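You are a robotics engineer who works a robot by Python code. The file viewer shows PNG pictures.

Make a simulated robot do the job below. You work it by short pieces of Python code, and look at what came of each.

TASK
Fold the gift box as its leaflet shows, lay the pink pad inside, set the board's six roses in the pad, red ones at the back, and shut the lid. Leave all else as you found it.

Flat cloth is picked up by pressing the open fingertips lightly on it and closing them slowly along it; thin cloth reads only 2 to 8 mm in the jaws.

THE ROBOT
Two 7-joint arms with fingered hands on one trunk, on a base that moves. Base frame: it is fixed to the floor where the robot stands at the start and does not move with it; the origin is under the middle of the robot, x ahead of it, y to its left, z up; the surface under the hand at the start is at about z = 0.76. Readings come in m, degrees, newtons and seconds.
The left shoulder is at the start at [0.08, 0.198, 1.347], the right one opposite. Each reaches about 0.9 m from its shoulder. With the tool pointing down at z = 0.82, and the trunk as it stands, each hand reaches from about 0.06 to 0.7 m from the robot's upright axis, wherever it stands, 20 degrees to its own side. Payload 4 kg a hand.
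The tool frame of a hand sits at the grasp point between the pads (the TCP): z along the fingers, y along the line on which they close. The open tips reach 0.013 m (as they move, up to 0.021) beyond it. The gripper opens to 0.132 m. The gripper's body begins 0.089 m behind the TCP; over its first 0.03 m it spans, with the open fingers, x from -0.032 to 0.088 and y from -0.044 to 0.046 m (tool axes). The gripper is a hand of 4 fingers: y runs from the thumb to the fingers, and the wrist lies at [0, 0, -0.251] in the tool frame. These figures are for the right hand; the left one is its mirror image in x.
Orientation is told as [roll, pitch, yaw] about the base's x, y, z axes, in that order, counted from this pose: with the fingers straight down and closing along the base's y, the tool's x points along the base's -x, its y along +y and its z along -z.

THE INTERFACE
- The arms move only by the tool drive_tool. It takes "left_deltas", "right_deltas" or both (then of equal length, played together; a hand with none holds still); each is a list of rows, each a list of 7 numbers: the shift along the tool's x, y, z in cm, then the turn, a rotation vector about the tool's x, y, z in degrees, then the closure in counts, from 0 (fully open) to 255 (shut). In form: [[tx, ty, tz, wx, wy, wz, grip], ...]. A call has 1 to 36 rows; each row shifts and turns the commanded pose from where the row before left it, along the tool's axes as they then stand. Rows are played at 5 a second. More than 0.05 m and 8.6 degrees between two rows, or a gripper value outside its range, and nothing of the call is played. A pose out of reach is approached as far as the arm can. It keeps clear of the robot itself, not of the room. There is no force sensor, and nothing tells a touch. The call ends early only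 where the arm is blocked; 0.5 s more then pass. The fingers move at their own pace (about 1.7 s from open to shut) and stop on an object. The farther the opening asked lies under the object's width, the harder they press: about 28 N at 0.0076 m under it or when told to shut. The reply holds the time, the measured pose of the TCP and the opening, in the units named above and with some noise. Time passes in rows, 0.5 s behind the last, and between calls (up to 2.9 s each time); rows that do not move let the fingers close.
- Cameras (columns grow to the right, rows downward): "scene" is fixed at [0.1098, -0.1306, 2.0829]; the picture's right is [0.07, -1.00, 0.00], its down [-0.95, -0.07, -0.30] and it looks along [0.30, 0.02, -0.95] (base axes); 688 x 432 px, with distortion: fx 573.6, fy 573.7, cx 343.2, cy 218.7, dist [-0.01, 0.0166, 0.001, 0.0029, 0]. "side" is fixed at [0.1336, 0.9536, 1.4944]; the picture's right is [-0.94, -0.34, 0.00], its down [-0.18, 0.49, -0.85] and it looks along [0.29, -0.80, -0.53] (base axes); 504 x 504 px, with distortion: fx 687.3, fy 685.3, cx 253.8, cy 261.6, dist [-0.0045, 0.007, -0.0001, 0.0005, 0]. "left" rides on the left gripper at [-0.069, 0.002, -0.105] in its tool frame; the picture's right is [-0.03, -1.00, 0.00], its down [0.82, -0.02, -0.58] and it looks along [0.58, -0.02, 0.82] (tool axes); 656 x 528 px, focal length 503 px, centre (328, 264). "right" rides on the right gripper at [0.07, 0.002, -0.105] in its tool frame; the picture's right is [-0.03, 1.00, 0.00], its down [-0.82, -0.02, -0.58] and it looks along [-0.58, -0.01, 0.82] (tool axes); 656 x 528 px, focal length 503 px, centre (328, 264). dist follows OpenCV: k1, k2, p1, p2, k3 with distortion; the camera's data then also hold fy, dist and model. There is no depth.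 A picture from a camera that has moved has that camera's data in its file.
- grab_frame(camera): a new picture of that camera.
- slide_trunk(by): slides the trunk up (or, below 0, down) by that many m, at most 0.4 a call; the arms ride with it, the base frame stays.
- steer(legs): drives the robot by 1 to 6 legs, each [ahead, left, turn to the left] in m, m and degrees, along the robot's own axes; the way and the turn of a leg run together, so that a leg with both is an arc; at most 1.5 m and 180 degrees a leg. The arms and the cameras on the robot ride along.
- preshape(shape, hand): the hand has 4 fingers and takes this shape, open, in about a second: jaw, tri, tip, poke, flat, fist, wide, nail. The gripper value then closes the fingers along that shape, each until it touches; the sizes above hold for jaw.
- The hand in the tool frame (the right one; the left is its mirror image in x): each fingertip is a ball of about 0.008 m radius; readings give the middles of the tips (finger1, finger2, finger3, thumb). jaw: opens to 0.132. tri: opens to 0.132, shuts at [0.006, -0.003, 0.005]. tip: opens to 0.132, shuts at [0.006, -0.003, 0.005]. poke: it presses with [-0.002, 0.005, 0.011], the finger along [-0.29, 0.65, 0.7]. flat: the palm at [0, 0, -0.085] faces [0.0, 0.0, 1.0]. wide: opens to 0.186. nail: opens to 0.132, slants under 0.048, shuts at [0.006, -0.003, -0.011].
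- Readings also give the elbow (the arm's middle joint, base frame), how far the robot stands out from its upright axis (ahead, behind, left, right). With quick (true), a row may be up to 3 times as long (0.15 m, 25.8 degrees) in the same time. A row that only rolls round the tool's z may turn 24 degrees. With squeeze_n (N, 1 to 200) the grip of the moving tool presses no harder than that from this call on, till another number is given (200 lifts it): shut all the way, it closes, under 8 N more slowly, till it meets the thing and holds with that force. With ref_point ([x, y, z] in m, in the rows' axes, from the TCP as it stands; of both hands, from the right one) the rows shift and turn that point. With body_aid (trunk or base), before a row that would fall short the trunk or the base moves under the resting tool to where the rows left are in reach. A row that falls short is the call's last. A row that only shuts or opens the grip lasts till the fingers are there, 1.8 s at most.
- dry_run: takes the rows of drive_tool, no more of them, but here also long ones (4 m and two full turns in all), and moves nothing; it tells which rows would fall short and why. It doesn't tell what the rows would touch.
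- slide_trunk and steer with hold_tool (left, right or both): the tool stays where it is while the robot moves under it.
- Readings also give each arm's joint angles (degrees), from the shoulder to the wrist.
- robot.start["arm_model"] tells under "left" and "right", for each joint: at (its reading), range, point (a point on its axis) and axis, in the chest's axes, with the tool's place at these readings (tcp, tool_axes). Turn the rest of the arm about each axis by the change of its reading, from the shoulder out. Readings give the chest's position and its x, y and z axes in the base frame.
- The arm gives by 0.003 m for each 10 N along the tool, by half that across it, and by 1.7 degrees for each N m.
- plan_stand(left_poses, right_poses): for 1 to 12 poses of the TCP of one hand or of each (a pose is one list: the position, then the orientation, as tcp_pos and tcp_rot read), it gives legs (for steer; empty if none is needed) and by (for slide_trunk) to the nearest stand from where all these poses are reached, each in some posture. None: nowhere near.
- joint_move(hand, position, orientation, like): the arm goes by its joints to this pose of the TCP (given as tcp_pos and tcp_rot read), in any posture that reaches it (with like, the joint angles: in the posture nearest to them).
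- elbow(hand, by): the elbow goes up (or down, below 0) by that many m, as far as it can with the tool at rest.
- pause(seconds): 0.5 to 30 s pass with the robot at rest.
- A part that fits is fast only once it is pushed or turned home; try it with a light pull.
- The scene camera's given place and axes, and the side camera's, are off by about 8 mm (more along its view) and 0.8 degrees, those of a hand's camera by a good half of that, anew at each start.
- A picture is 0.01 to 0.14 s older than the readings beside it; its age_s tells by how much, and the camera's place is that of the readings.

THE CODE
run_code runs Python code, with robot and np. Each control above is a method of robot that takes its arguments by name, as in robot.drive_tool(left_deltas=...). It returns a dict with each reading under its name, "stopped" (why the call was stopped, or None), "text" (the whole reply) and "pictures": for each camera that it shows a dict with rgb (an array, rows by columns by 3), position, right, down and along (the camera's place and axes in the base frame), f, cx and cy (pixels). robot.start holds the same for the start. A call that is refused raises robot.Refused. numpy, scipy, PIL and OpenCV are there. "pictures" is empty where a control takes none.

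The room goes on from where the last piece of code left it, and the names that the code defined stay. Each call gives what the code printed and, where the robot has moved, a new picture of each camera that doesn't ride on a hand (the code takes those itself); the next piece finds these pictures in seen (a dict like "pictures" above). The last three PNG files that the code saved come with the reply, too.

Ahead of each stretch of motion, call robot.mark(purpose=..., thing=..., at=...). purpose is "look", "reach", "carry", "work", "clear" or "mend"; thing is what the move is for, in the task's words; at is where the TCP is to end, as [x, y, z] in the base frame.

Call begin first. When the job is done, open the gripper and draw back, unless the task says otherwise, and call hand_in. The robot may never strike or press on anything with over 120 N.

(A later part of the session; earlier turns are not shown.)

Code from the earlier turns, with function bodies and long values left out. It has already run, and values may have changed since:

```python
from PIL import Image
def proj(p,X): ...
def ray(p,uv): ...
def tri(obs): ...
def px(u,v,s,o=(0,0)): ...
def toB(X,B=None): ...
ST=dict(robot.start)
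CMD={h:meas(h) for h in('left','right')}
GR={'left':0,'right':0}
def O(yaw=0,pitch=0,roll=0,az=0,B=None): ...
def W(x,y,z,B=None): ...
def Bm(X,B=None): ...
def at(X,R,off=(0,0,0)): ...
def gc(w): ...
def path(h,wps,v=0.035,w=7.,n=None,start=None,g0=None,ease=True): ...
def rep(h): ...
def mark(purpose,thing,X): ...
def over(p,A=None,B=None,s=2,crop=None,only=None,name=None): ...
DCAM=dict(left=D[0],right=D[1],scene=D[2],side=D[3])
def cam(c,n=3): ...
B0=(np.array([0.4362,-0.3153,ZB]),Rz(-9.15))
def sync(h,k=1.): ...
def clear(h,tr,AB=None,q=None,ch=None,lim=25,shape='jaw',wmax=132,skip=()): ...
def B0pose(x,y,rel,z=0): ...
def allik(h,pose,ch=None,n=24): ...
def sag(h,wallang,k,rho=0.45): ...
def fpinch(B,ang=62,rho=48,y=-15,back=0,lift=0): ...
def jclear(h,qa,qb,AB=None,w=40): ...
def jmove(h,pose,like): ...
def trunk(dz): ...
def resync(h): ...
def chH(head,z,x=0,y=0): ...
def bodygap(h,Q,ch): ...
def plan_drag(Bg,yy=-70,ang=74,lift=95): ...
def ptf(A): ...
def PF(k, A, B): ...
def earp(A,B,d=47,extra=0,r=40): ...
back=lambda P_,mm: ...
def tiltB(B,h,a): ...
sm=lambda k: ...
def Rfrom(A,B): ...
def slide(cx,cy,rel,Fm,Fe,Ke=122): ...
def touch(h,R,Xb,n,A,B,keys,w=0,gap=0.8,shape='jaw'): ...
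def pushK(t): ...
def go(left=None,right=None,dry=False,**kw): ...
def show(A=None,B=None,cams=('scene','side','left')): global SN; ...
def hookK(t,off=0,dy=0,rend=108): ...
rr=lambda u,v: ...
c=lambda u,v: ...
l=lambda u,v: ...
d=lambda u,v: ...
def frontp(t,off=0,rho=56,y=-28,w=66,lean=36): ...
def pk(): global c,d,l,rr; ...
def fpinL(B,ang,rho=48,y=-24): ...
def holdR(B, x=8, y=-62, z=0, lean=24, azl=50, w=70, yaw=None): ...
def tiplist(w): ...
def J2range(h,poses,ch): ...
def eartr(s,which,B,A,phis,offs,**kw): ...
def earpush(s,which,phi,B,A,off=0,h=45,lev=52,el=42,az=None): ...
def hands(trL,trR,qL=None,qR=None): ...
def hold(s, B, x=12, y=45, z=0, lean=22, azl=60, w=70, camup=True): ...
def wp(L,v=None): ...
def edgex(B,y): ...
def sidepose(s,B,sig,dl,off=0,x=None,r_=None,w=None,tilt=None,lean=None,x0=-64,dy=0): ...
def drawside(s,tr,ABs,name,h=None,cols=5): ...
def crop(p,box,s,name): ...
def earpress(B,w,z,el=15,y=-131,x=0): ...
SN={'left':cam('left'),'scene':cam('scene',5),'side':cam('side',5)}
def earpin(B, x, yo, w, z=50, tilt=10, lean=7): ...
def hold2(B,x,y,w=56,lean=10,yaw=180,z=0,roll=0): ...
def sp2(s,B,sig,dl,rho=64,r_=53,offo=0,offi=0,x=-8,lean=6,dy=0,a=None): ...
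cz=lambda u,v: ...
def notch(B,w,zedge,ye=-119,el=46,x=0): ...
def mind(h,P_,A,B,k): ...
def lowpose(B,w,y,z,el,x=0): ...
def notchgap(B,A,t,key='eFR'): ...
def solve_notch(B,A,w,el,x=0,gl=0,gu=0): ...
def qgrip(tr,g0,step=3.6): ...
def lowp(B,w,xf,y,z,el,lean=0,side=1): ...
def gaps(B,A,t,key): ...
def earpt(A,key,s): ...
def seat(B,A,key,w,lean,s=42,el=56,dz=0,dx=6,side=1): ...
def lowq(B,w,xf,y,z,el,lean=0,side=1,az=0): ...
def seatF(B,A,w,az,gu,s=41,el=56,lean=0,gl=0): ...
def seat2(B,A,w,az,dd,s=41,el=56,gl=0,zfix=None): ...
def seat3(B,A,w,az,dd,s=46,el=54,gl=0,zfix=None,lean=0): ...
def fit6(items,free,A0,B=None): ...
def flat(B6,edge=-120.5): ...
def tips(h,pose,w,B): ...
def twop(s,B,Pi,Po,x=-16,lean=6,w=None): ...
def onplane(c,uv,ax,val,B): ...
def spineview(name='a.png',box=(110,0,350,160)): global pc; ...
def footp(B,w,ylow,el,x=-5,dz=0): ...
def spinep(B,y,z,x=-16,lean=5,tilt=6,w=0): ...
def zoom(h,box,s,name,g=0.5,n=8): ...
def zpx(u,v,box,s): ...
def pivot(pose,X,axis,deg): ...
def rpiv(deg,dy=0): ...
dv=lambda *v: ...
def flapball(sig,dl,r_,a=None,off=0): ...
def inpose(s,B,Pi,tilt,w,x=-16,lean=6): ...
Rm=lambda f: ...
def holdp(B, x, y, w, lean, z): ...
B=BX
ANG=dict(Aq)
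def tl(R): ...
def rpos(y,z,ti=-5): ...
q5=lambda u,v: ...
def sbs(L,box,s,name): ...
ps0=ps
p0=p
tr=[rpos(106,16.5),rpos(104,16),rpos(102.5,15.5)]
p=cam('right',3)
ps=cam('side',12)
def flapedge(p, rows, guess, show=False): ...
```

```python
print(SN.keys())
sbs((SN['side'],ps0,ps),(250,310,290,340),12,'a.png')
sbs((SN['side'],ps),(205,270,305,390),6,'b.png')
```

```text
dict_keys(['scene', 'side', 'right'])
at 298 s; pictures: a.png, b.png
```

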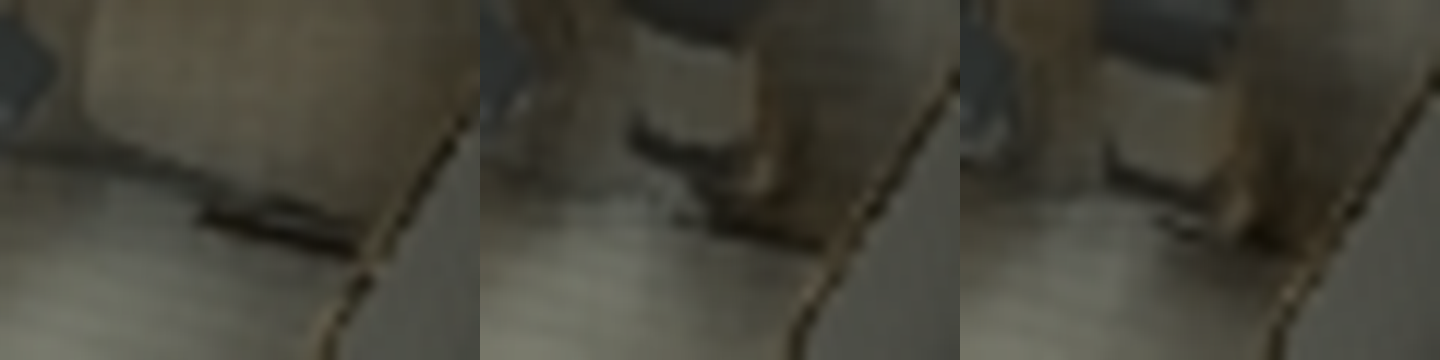

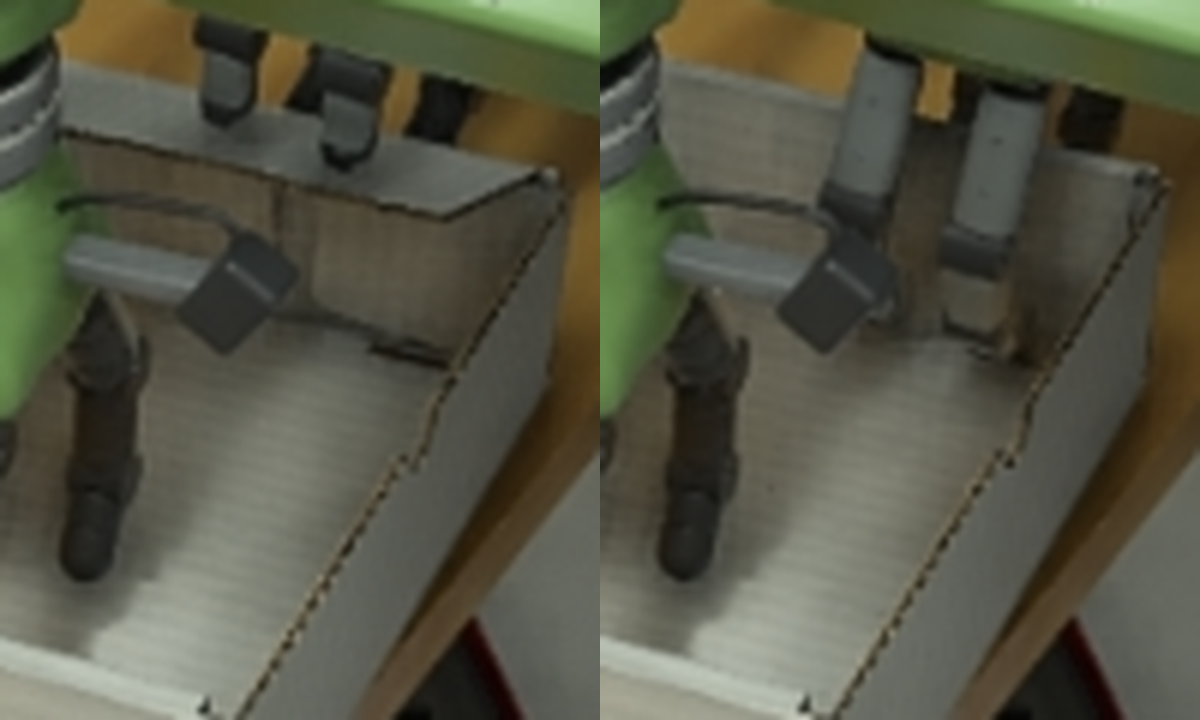

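```python
from scipy.ndimage import map_coordinates
def prof(x,us,v0=329.3,u0=275,sl=0.215):
    im=x['rgb'].astype(float).mean(2); dvv=np.arange(-4,4.1,0.5)
    return np.array([map_coordinates(im,[v0+d_+(us-u0)*sl,us],order=3).mean() for d_ in dvv]).round(0)
us=np.arange(274.5,278.1,0.5)
print(np.arange(-4,4.1,0.5))
for x in (SN['side'],ps0,ps): print(prof(x,us))
print([proj(ps,W(-48,y,z,B)).round(2) for y,z in [(-112.3,0),(-116.3,0),(-116.3,-1.7)]])
# box shift from the front wall's top edge and right corner
for x in (SN['side'],ps0,ps):
    im=x['rgb'].astype(float).mean(2); print([int(np.argmin(im[v,276:296]))+276 for v in range(308,328,3)], im[345:352,288].round(0))
```

```text
[-4.  -3.5 -3.  -2.5 -2.  -1.5 -1.  -0.5  0.   0.5  1.   1.5  2.   2.5
  3.   3.5  4. ]
[60. 59. 52. 41. 34. 37. 39. 32. 21. 20. 32. 48. 60. 65. 66. 66. 66.]
[35. 35. 37. 39. 40. 38. 36. 31. 27. 30. 42. 55. 64. 67. 66. 65. 66.]
[31. 31. 31. 31. 30. 28. 27. 26. 24. 24. 28. 36. 45. 50. 51. 52. 56.]
[array([278.4, 331.2]), array([279.23, 329.9 ]), array([279.22, 330.67])]
[295, 291, 292, 290, 288, 286, 284] [67. 59. 45. 32. 27. 27. 28.]
[293, 292, 290, 276, 276, 276, 276] [57. 46. 29. 26. 28. 29. 29.]
[293, 292, 290, 289, 276, 276, 276] [56. 46. 29. 27. 28. 28. 29.]
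at 298 s; pictures: none, as the robot has not moved
```

```python
ps0=ps; p0=p
mark('clear','right inner flap: ease off to see if the tabs hold',rpos(97.5,17)[0])
tr=[rpos(100,16),rpos(97.5,17)]
go(right=tr)
print(ST['right_fingertips']); rep('left')
p=cam('right',3)
crop(p,(0,0,656,528),1.5,'a.png')
ps=cam('side',12); sbs((ps0,ps),(245,305,295,345),12,'b.png')
sbs((p0,p),(380,40,540,200),4,'c.png')
```

```text
right tcp(box) [ -17.5 -131.8   27.6] err [-0.8 -0.   0.7] [-0.1  0.1 -0.2] open 0.0534 q [-39.1, 14.9, 39.3, 40.6, 29.6, -113.0, -20.7]
[[0.0181, 0.0353, 0.0063], [-0.018, 0.0354, 0.0041], [-0.0185, -0.0355, 0.0046], [0.0177, -0.0355, 0.005]]
left tcp(box) [25.3 47.7 16.5] err [1.4 0.  9.8] [-0.2 -0.4  0.1] open 0.0559 q [11.5, -2.6, 53.1, 45.1, 39.6, -117.2, -54.2]
at 299 s; pictures: scene, side, a.png, b.png, c.png
```

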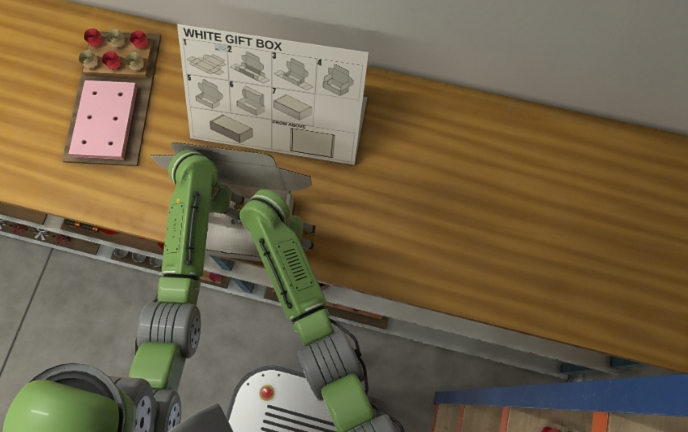

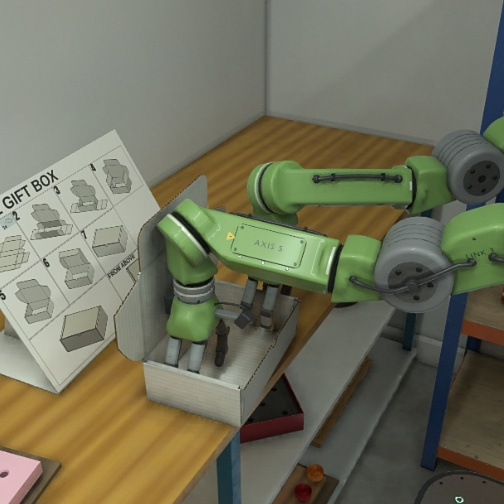

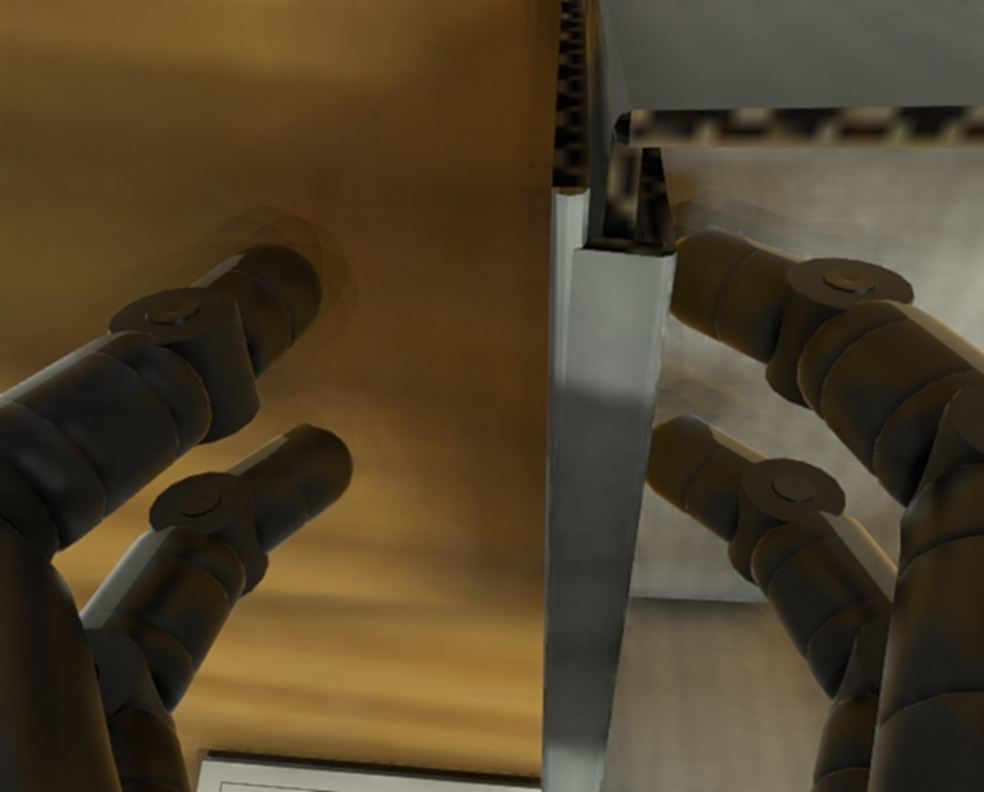

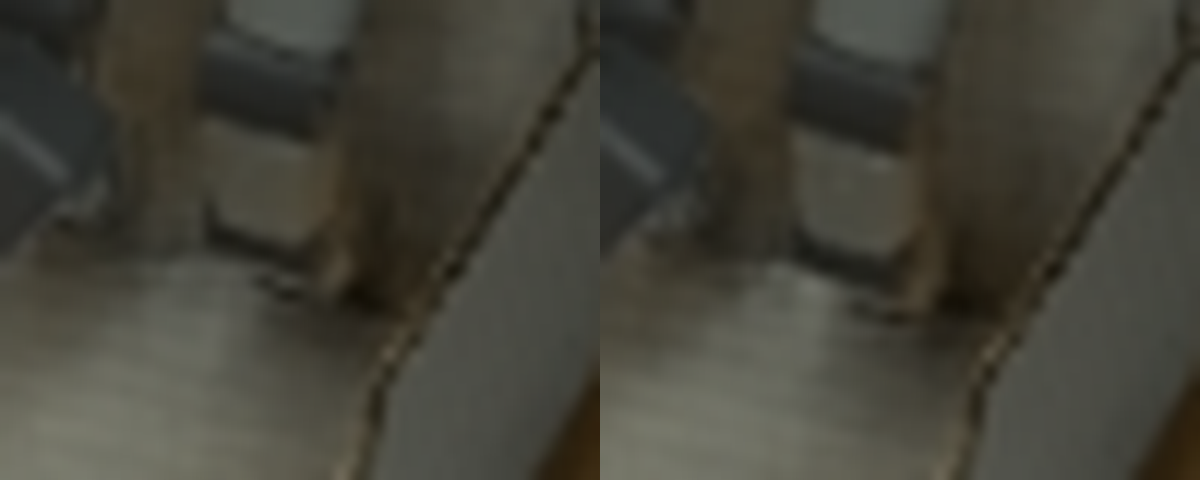

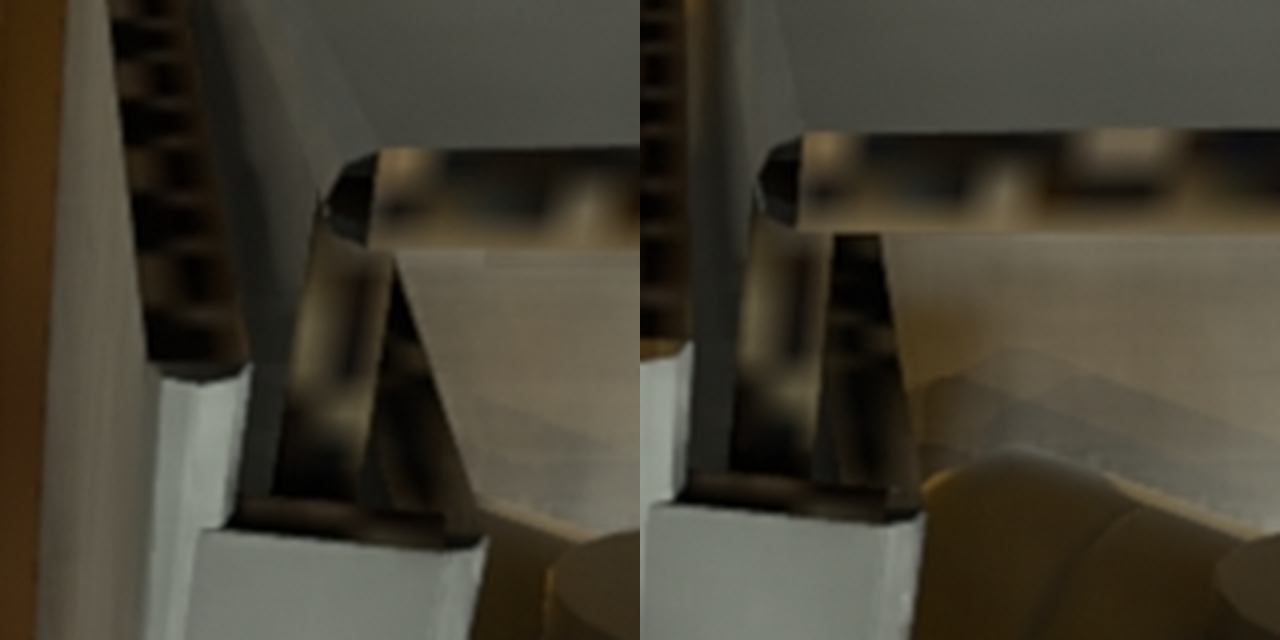

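```python
flapedge(p,list(range(102,150,3)),(441,448))
for uv in [(552,190),(587,190),(580,250),(675,253),(632,143),(545,600),(612,700),(603,780),(543,780)]:
    print(uv,onplane(p,px(*uv,1.5),2,74,B).round(1),onplane(p,px(*uv,1.5),0,-73.5,B).round(1))
def spineR(B,y,z,x=-16,lean=5,tilt=7,w=0):
    R=O(yaw=0,pitch=-lean,roll=tilt,B=B); so=-np.sign((B[1].T@R)[1,1])
    return at(W(x,-y,z,B),R,(0,so*(w/2+8),5))+(gc(w),)
s1=spineR(B,122,84); print(tips('right',s1,0,B),tl(s1[1])); print(tips('left',spinep(B,122,84,tilt=7),0,B))
```

```text
z [57. 71.] slant 1.6 y top -113.2 y foot -111.2 res 0.03
(552, 190) [ -77.4 -121.9   74. ] [ -73.5 -122.    65.9]
(587, 190) [ -77.4 -119.6   74. ] [ -73.5 -119.3   65.9]
(580, 250) [ -72.8 -119.8   74. ] [ -73.5 -119.9   75.2]
(675, 253) [ -72.7 -113.1   74. ] [ -73.5 -113.4   75.4]
(632, 143) [ -80.7 -116.9   74. ] [ -73.5 -115.2   56.7]
(545, 600) [ -29.2 -121.7   74. ] [ -73.5 -121.5  103.7]
(612, 700) [  -8.  -112.8   74. ] [ -73.5 -118.9  107.9]
(603, 780) [  16.1 -112.4   74. ] [ -73.5 -119.3  110.8]
(543, 780) [  17.6 -121.3   74. ] [ -73.5 -121.3  110.9]
[[-34.0, -106.0, 84.0], [2.0, -106.0, 88.0], [-34.0, -122.0, 82.0], [2.0, -122.0, 86.0]] 7.0
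[[2.0, 106.0, 88.0], [-34.0, 106.0, 84.0], [2.0, 122.0, 86.0], [-34.0, 122.0, 82.0]]
at 299 s; pictures: none, as the robot has not moved
```

```python
sync('right')
S=lambda y,z,ti=5,x=-10,ln=2: spineR(B,y,z,x=x,lean=ln,tilt=ti,w=54)
Ls=[S(162,58,-2,-15,5),S(146,90,2,-12,3),S(117,90)]
tr=path('right',wp(Ls),v=0.022,w=5)
A=dict(ANG); A.update(sR=90,aR=85,bR=94,eFR=90,eKR=90); ANG.update(A)
clear('right',tr,(A,B),lim=10); print(len(tr),hands([CMD['left']+(GR['left'],)]*len(tr),tr),tips('right',tr[-1],54,B))
mark('reach','right side wall spine',tr[-1][0])
go(right=tr)
p=cam('right',4)
crop(p,(0,0,656,528),1.5,'a.png'); over(p,A,B,s=1.5,name='b.png')
ps=cam('side',12); sbs((SN['side'],ps),(245,305,295,345),12,'c.png')
```

```text
right maxerr 0.0 at 3 margins [ 68.  80.  48.  35. 120.  41. 151.] end [ -38.   20.   45.   37.   44. -120.  -17.] maxstep 4.0
   {'bR/tip': (8, 6), 'sR/tip': (8, 6), 'bR/fing': (10, 0)}
7 (27, 6, 'body', 'fing') [[-28.0, -47.0, 96.0], [8.0, -47.0, 97.0], [-28.0, -117.0, 89.0], [8.0, -117.0, 91.0]]
right tcp(box) [ -9.1 -82.7  97.8] err [ 1.1 -0.2 -0.2] [-0.  -0.1 -0.1] open 0.0534 q [-38.1, 19.9, 45.0, 37.2, 44.5, -120.6, -16.2]
at 301 s; pictures: scene, side, a.png, b.png, c.png
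```

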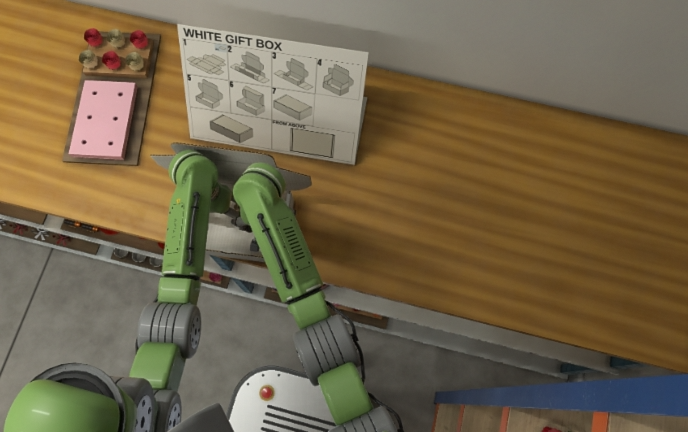

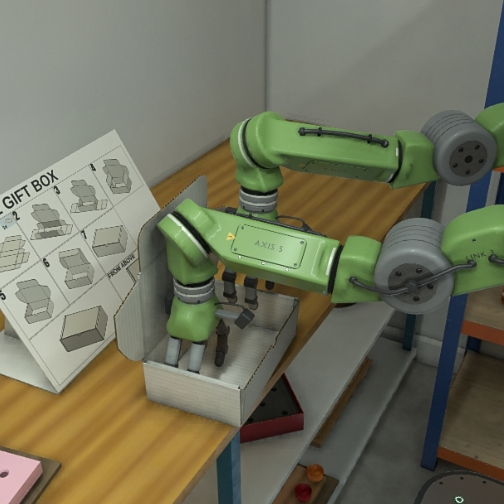

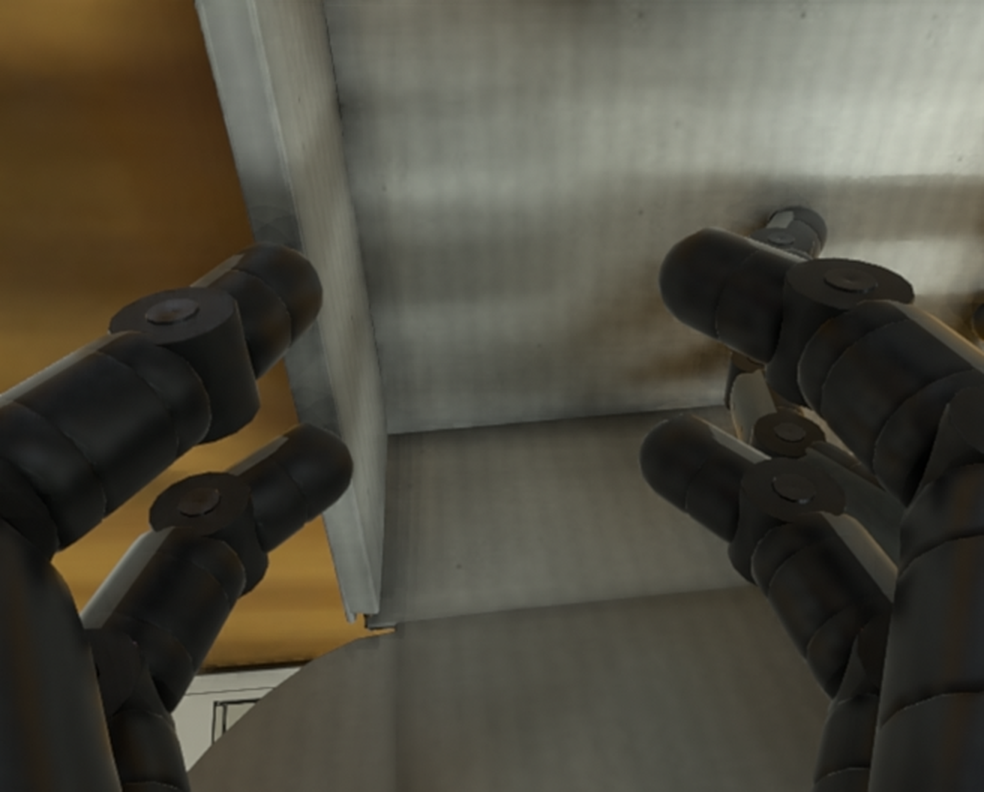

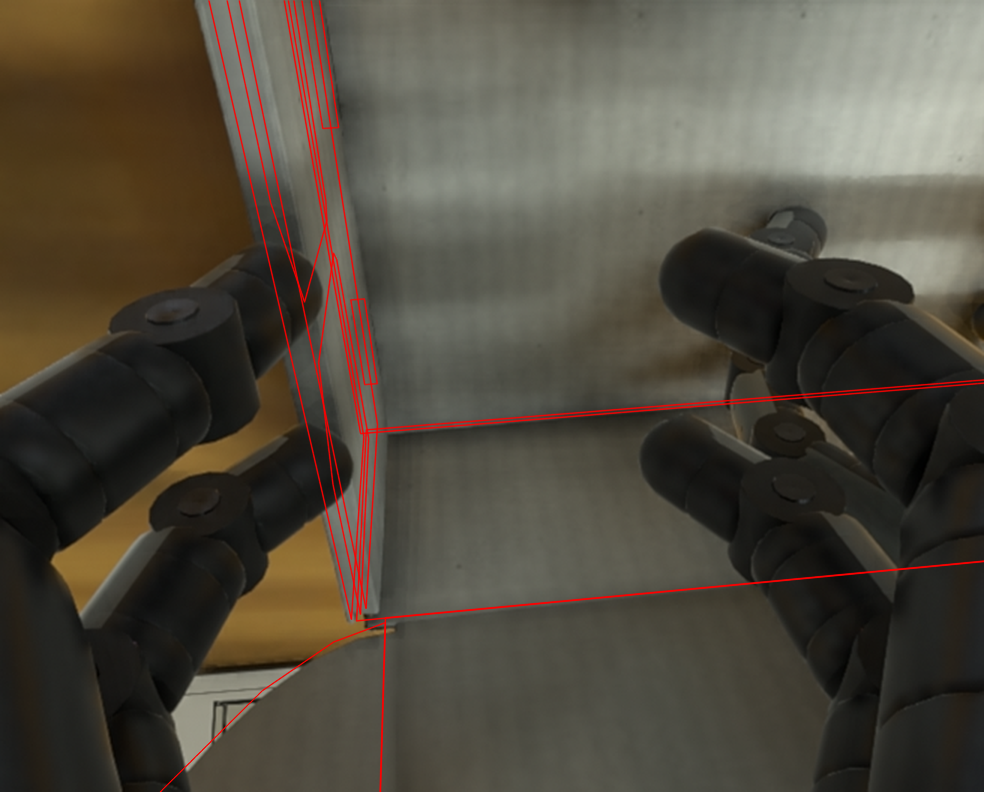

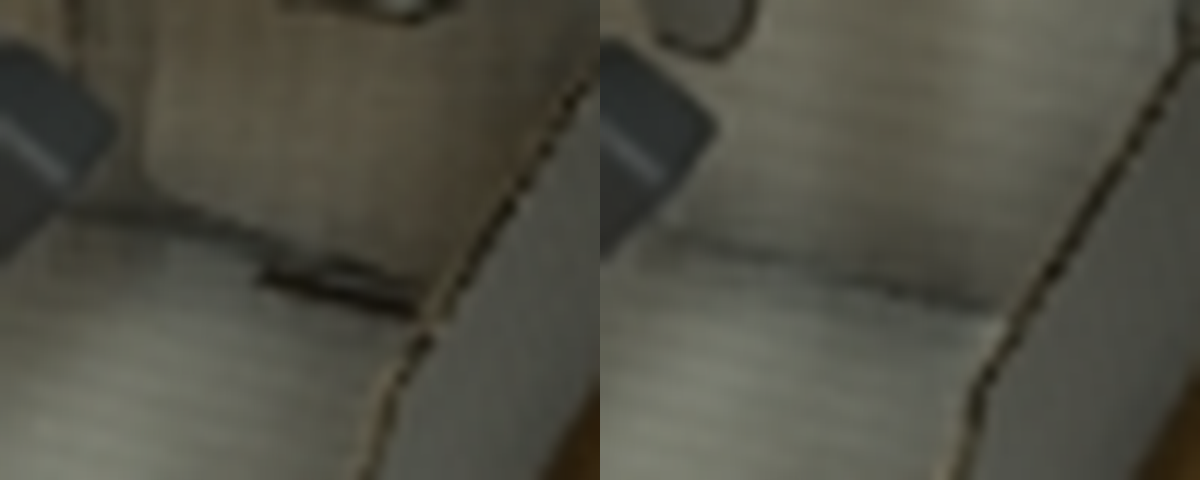

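```python
p0=p; ps0=ps
for uv in [(197,5),(250,5),(287,380),(328,380),(345,612),(378,612)]: print(uv,onplane(p,px(*uv,1.5),2,74.5,B).round(1))
tr=[S(116.8,85),S(116.8,81),S(117.3,77.5),S(118,74.5),S(118.5,72)]
mark('work','right side wall: press the tabs home',tr[-1][0])
go(right=tr)
print(ST['right_fingertips']); rep('left')
p=cam('right',4)
crop(p,(0,0,656,528),1.5,'a.png'); sbs((p0,p),(120,0,300,300),3,'b.png')
ps=cam('side',12); sbs((ps0,ps),(245,305,295,345),12,'c.png')
```

```text
(197, 5) [ -66.1 -121.1   74.5]
(250, 5) [ -65.8 -113.7   74.5]
(287, 380) [   0.2 -121.1   74.5]
(328, 380) [   0.9 -113.2   74.5]
(345, 612) [  73.3 -120.5   74.5]
(378, 612) [  74.6 -112.3   74.5]
right tcp(box) [ -9.  -84.6  88.6] err [ 1.2 -0.6  8.6] [-0.6 -0.5 -0.2] open 0.0533 q [-38.3, 20.6, 43.1, 36.9, 42.4, -118.6, -17.3]
[[0.0181, 0.0353, 0.0063], [-0.018, 0.0354, 0.0041], [-0.0179, -0.0327, 0.0043], [0.0193, -0.0343, 0.0058]]
left tcp(box) [25.2 47.6 16.5] err [ 1.3 -0.1  9.8] [ 0.  -0.4  0. ] open 0.0562 q [11.4, -2.5, 53.2, 45.1, 39.4, -117.2, -53.9]
at 302 s; pictures: scene, side, a.png, b.png, c.png
```

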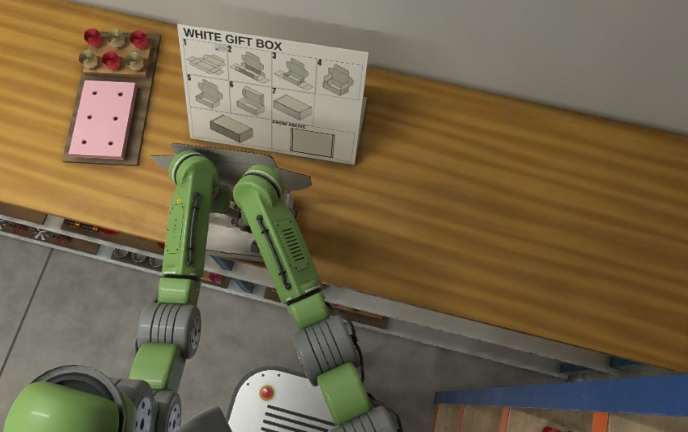

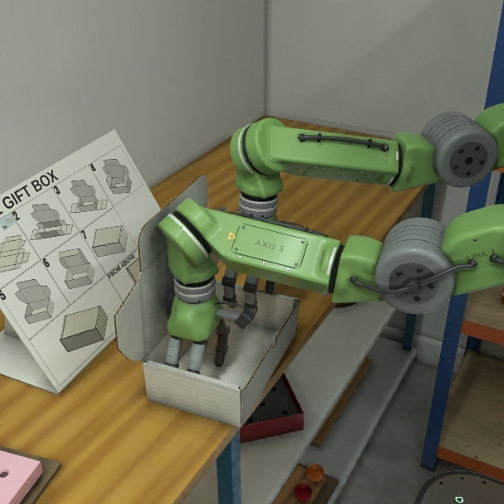

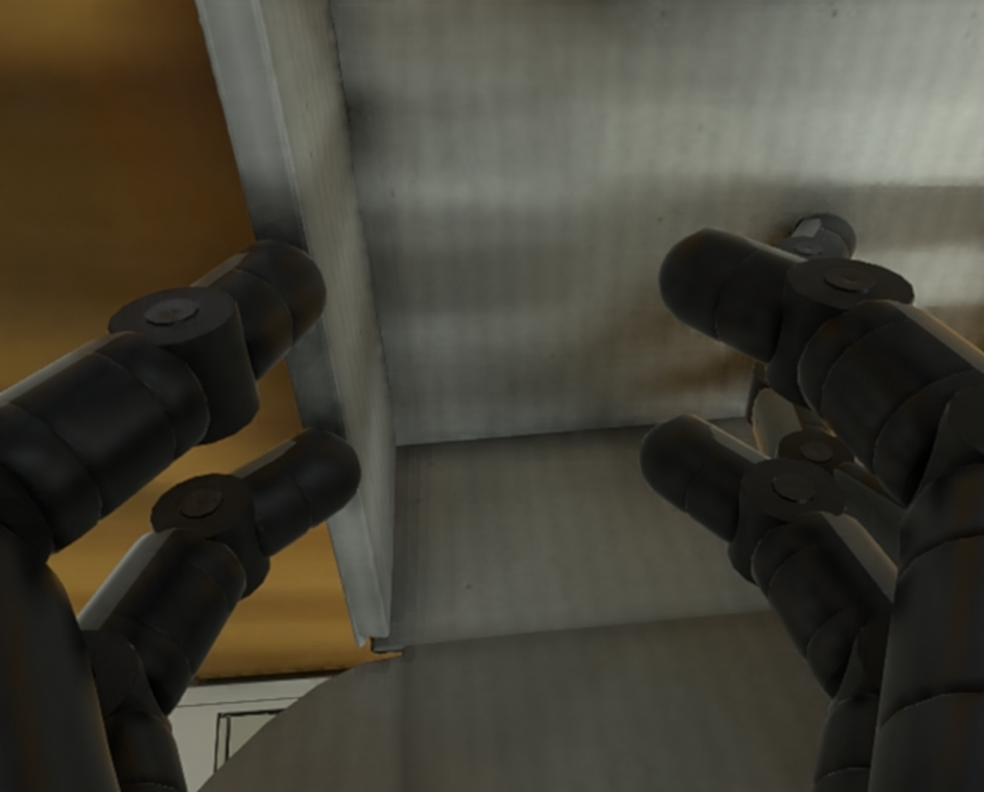

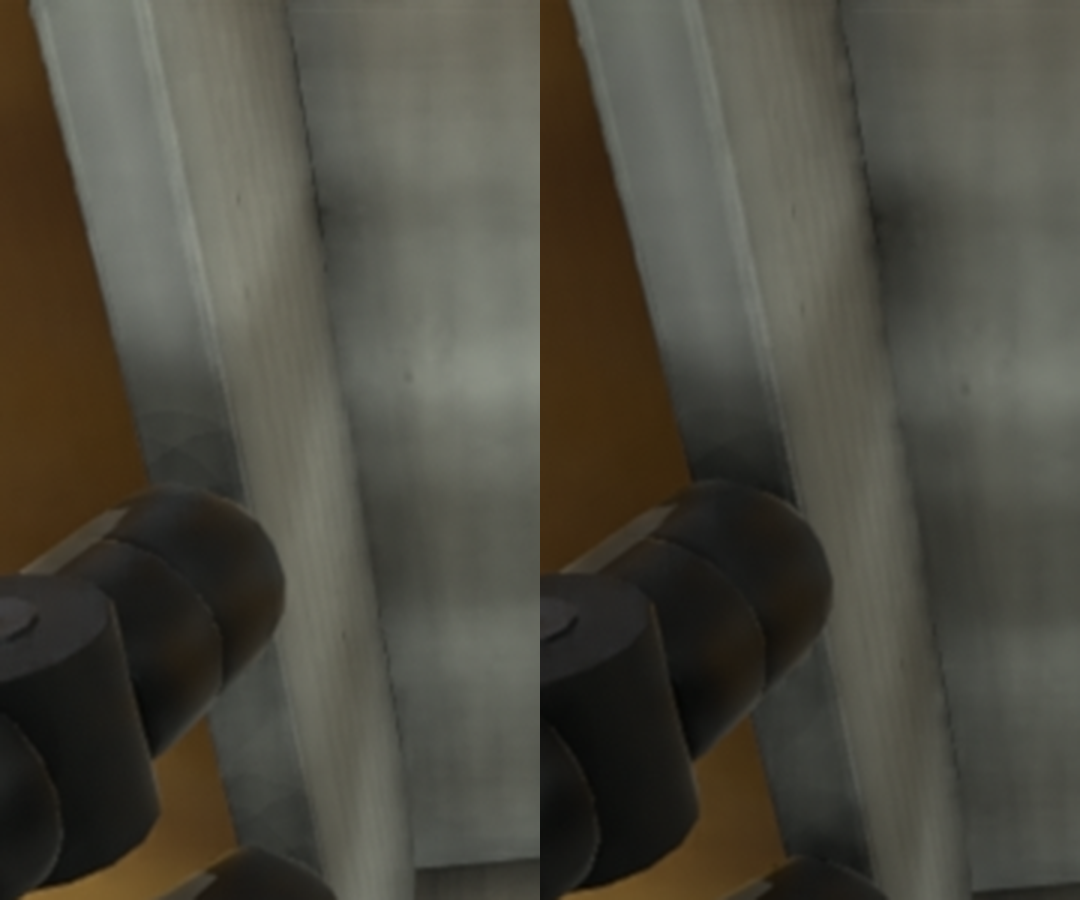

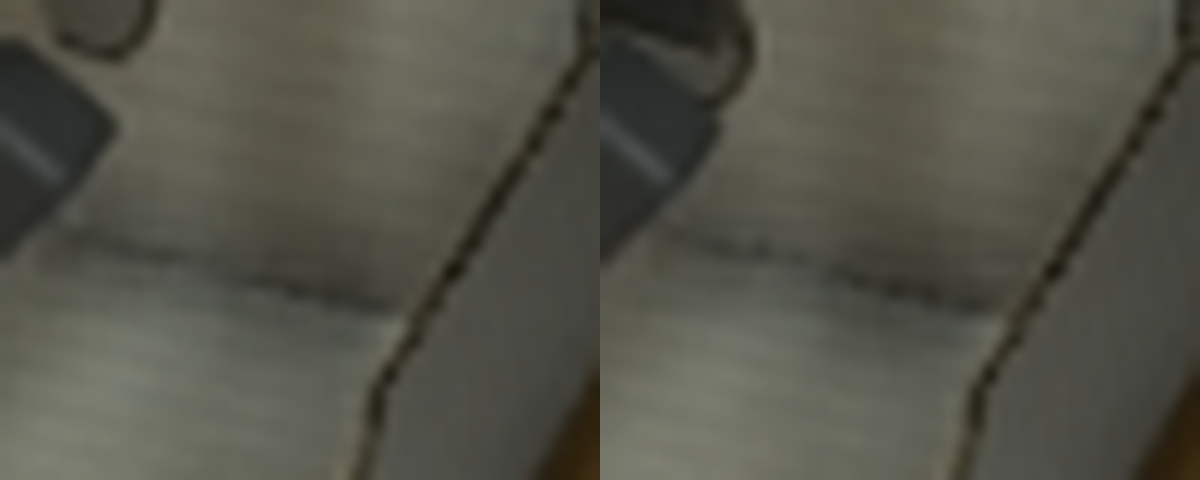

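```python
p=cam('right',10)
def enh(x,box,s,name,lo=None,hi=None):
    im=x['rgb'][box[1]:box[3],box[0]:box[2]].astype(float); lo=np.percentile(im,0.5) if lo is None else lo; hi=np.percentile(im,99.5) if hi is None else hi
    Image.fromarray(np.clip((im-lo)/(hi-lo)*255,0,255).astype('uint8')).resize(((box[2]-box[0])*s,(box[3]-box[1])*s),Image.BICUBIC).save(name)
enh(p,(200,0,270,130),8,'a.png'); enh(p,(225,180,285,310),8,'b.png')
for uv in [(221,5),(227,45),(232,80),(240,130),(250,205),(256,245)]: print(uv,onplane(p,uv,2,0,B).round(1))
pl=cam('left',10); enh(pl,(540,0,656,200),5,'c.png')
```

```text
(221, 5) [ -53.3 -111.6    0. ]
(227, 45) [ -40.6 -111.6    0. ]
(232, 80) [ -28.6 -111.6    0. ]
(240, 130) [  -9.5 -111.3    0. ]
(250, 205) [  24.  -111.6    0. ]
(256, 245) [  45.  -111.5    0. ]
at 302 s; pictures: a.png, b.png, c.png
```

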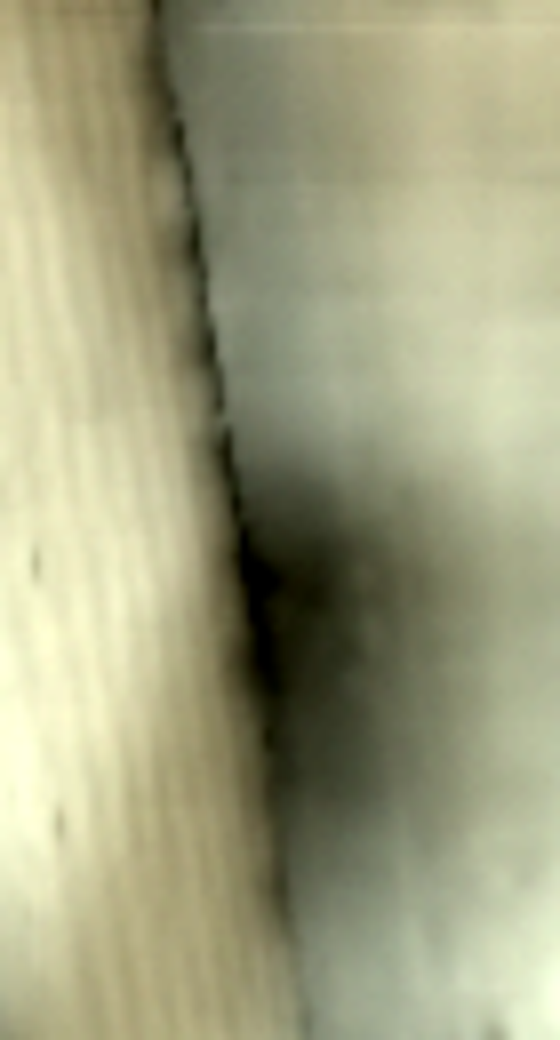

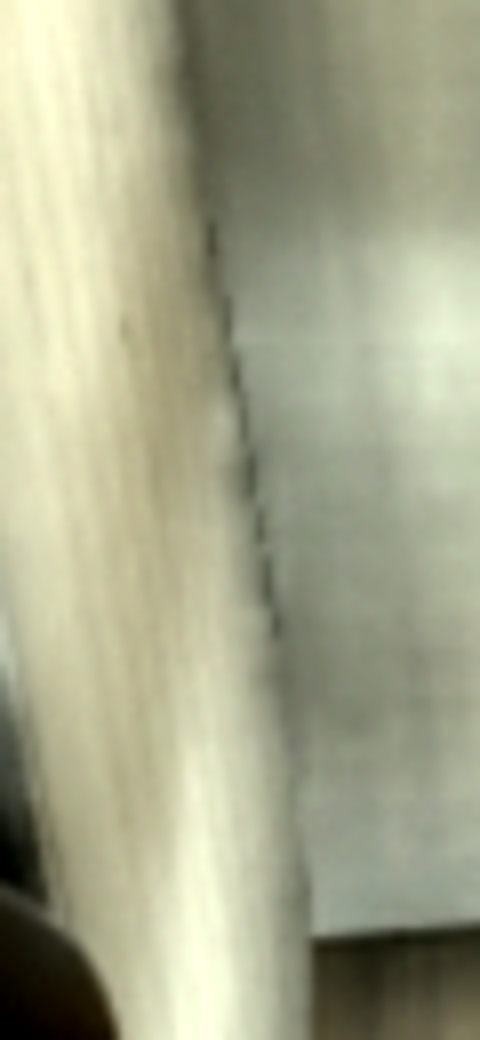

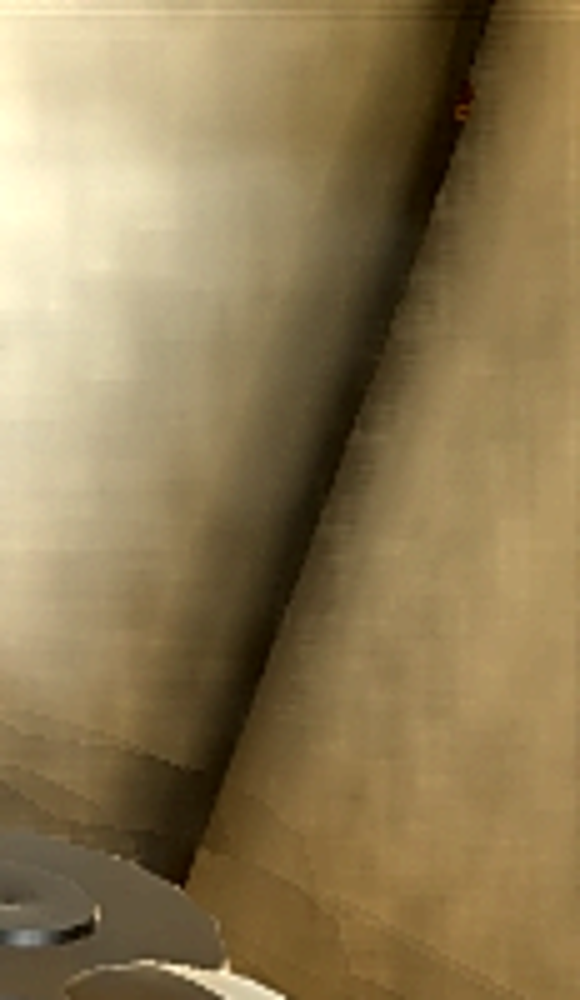

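```python
ps=cam('side',20)
a_,b_=proj(ps,W(-20,-111.5,0,B)),proj(ps,W(-50,-111.5,0,B)); sl=(b_[1]-a_[1])/(b_[0]-a_[0]); print(a_,b_,sl)
print(np.arange(-4,4.1,0.5))
for x in (ps0,ps):
  for us in (np.arange(252,258,0.5),np.arange(258,264.5,0.5),np.arange(267,272,0.5),np.arange(272,277,0.5)): print(prof(x,us,sl=sl))
enh(ps,(248,315,284,337),28,'a.png')
```

```text
[263.34924105 327.69683666] [279.30606961 331.72672886] 0.25254969588833304
[-4.  -3.5 -3.  -2.5 -2.  -1.5 -1.  -0.5  0.   0.5  1.   1.5  2.   2.5
  3.   3.5  4. ]
[81. 80. 80. 79. 77. 75. 75. 74. 70. 65. 63. 66. 73. 79. 82. 82. 84.]
[84. 84. 83. 80. 79. 79. 78. 74. 70. 68. 70. 74. 78. 81. 83. 84. 85.]
[68. 67. 66. 64. 63. 63. 64. 62. 57. 53. 55. 63. 72. 77. 77. 78. 79.]
[70. 69. 68. 66. 64. 62. 61. 58. 54. 52. 58. 69. 79. 85. 86. 84. 85.]
[77. 78. 79. 78. 76. 74. 73. 73. 69. 65. 63. 66. 72. 78. 80. 81. 82.]
[83. 83. 81. 79. 78. 77. 76. 72. 68. 67. 70. 74. 78. 80. 82. 83. 83.]
[67. 67. 65. 62. 60. 59. 59. 57. 53. 49. 50. 58. 66. 70. 71. 71. 72.]
[70. 69. 68. 67. 64. 62. 60. 57. 54. 52. 56. 66. 75. 81. 83. 82. 82.]
at 302 s; pictures: a.png
```

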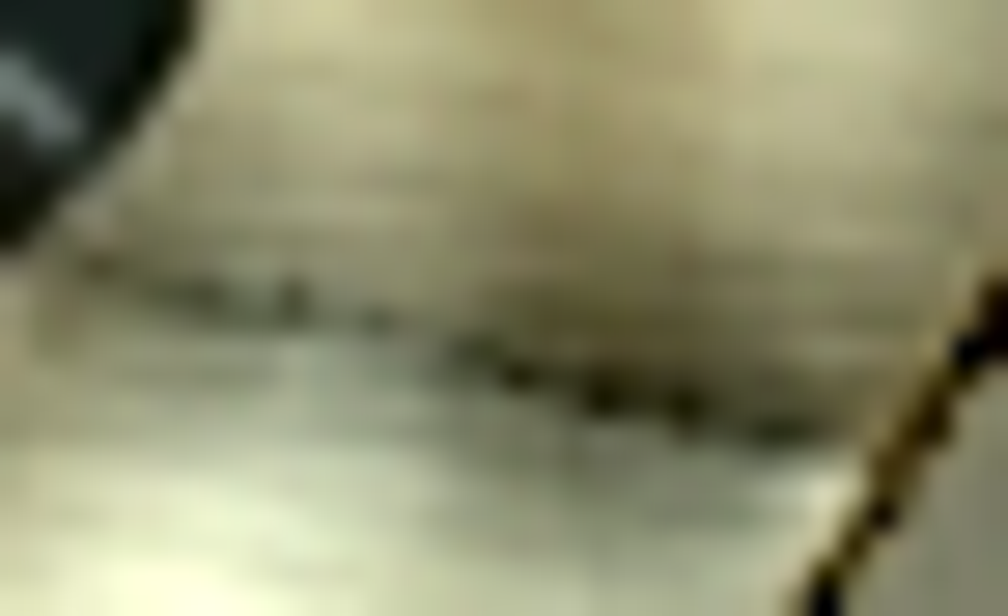

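```python
sc=cam('scene',16); sd=cam('side',12)
crop(sc,(55,15,175,175),6,'a.png'); crop(sd,(0,420,90,504),10,'b.png'); crop(sc,(72,20,162,85),11,'c.png')
print(DCAM.keys() if hasattr(DCAM,'keys') else DCAM); print({k:ST[k] for k in ST if 'joint' not in k and 'text' not in k and 'pictures' not in k and 'arm_model' not in k})
```

```text
dict_keys(['left', 'right', 'scene', 'side'])
{'stopped': None, 'time': 302.4, 'left_tcp_pos': [0.5062, 0.2077, 0.7789], 'left_tcp_rot': [0.0, 0.4, 178.7], 'left_opening': 0.0562, 'left_shape': 'jaw', 'left_fingertips': [[-0.0185, 0.0364, 0.0049], [0.0185, 0.0359, 0.005], [0.0177, -0.0371, 0.0048], [-0.0181, -0.0358, 0.005]], 'left_elbow': [0.1988, 0.1982, 1.0324], 'right_tcp_pos': [0.4653, 0.0774, 0.851], 'right_tcp_rot': [4.4, -2.5, -3.3], 'right_opening': 0.0533, 'right_shape': 'jaw', 'right_fingertips': [[0.0181, 0.0353, 0.0063], [-0.018, 0.0354, 0.0041], [-0.0179, -0.0327, 0.0043], [0.0193, -0.0343, 0.0058]], 'right_elbow': [0.1837, -0.0905, 1.08], 'trunk travel left (down, up)': [-0.691, 0.149], 'robot x, y, heading': [-0.0593, 0.0071, -9.1], 'stands out': [0.58, 0.275, 0.358, 0.294], 'chest position': [-0.0599, 0.0089, 1.2799], 'chest axes': [[0.9868, -0.1619, 0.0009], [0.1619, 0.9868, 0.0006], [-0.001, -0.0004, 1.0]], 'right hand out of reach, approached as far as the arm can': "row 1 (row 1: the arm would meet the robot's body; short by 0.055 m and 0.0 degrees)", 'stopped in row 13 (right hand)': 'the arm was blocked; the commanded pose is now the measured one', 'stopped in row 2 (left hand)': "the arm was blocked (arm near the robot's body); the commanded pose is now the measured one"}
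at 302 s; pictures: a.png, b.png, c.png
```

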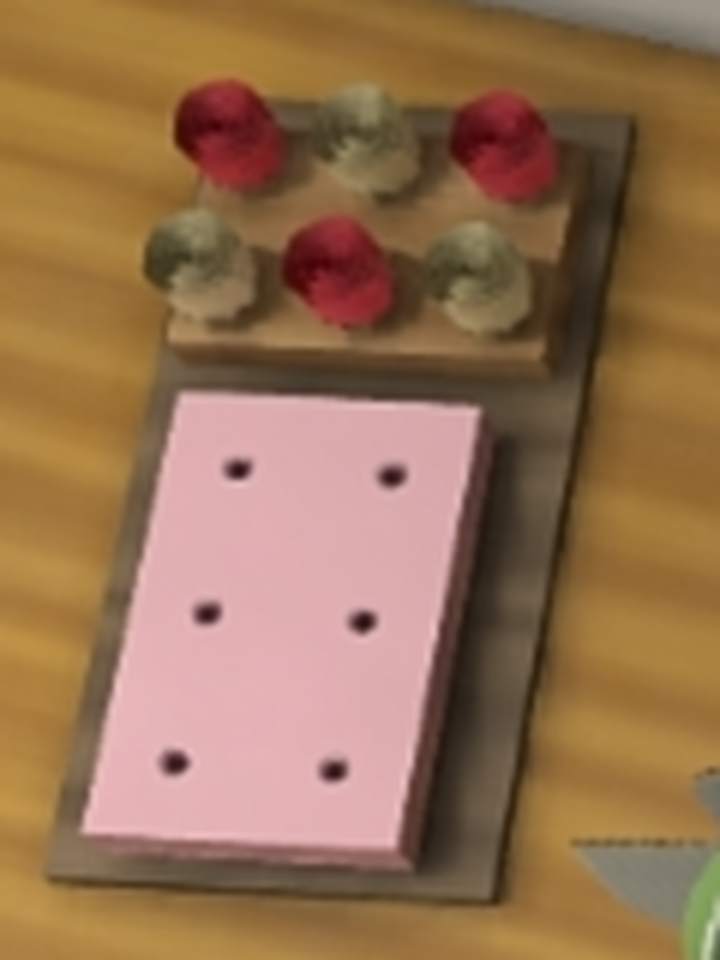

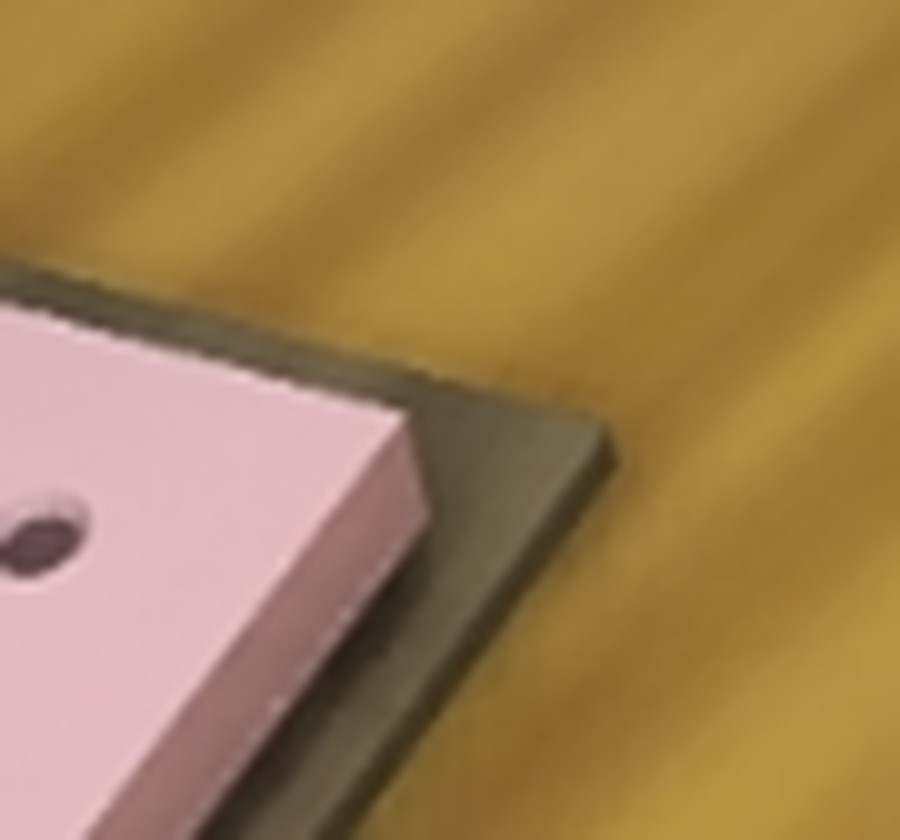

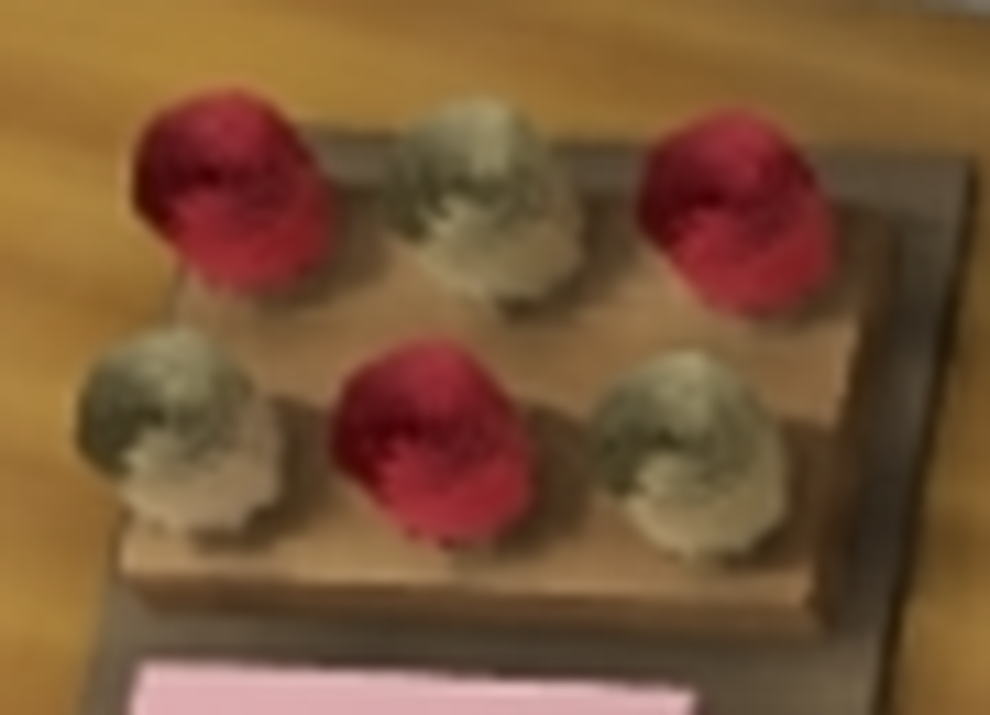

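```python
a6=lambda u,v:px(u,v,6,(55,15)); b10=lambda u,v:px(u,v,10,(0,420)); c11=lambda u,v:px(u,v,11,(72,20))
for nm,u1,u2 in [('pad top corner',a6(398,850),b10(406,414)),('pad bottom',a6(414,870),b10(430,517)),('hole',a6(332,768),b10(40,535)),('tray top',a6(494,898),b10(606,425))]:
    r=tri([(sc,u1),(sd,u2)]) if False else None
    P=[sc['position'],sd['position']]; D=[ray(sc,u1),ray(sd,u2)]; M=sum(np.eye(3)-np.outer(d_,d_)/(d_@d_) for d_ in D); b=sum((np.eye(3)-np.outer(d_,d_)/(d_@d_))@p_ for p_,d_ in zip(P,D)); X=np.linalg.solve(M,b)
    print(nm,Bm(X,B0),[round(np.linalg.norm(np.cross(X-p_,d_/np.linalg.norm(d_)))*1000,1) for p_,d_ in zip(P,D)])
for z in (22,26):
    C=np.array([onplane(sc,a6(*uv),2,z,B0) for uv in [(82,833),(398,850),(482,407),(178,392)]]); print(z,C.round(1).tolist(),[round(np.linalg.norm(C[i]-C[(i+1)%4]),1) for i in range(4)])
    print(np.array([onplane(sc,a6(*uv),2,z,B0) for uv in [(174,762),(332,768),(206,611),(362,620),(237,468),(391,475)]]).round(1).tolist())
```

```text
pad top corner [ 55.8 800.7  35.6] [np.float64(0.1), np.float64(0.1)]
pad bottom [ 55.3 801.1  16.4] [np.float64(0.3), np.float64(0.3)]
hole [ 82.5 839.4  36.7] [np.float64(0.4), np.float64(0.4)]
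tray top [ 55.4 770.4   4.1] [np.float64(0.1), np.float64(0.1)]
22 [[34.9, 937.5, 22.0], [60.0, 807.7, 22.0], [262.4, 847.5, 22.0], [237.2, 977.7, 22.0]] [np.float64(132.2), np.float64(206.3), np.float64(132.5), np.float64(206.2)]
[[74.2, 912.7, 22.0], [87.8, 847.7, 22.0], [142.4, 926.2, 22.0], [154.7, 860.6, 22.0], [209.0, 939.0, 22.0], [222.0, 873.7, 22.0]]
26 [[33.7, 935.0, 26.0], [58.7, 805.6, 26.0], [260.5, 845.3, 26.0], [235.3, 975.1, 26.0]] [np.float64(131.8), np.float64(205.7), np.float64(132.1), np.float64(205.6)]
[[72.9, 910.3, 26.0], [86.5, 845.5, 26.0], [140.9, 923.7, 26.0], [153.1, 858.3, 26.0], [207.3, 936.5, 26.0], [220.3, 871.4, 26.0]]
at 302 s; pictures: none, as the robot has not moved
```

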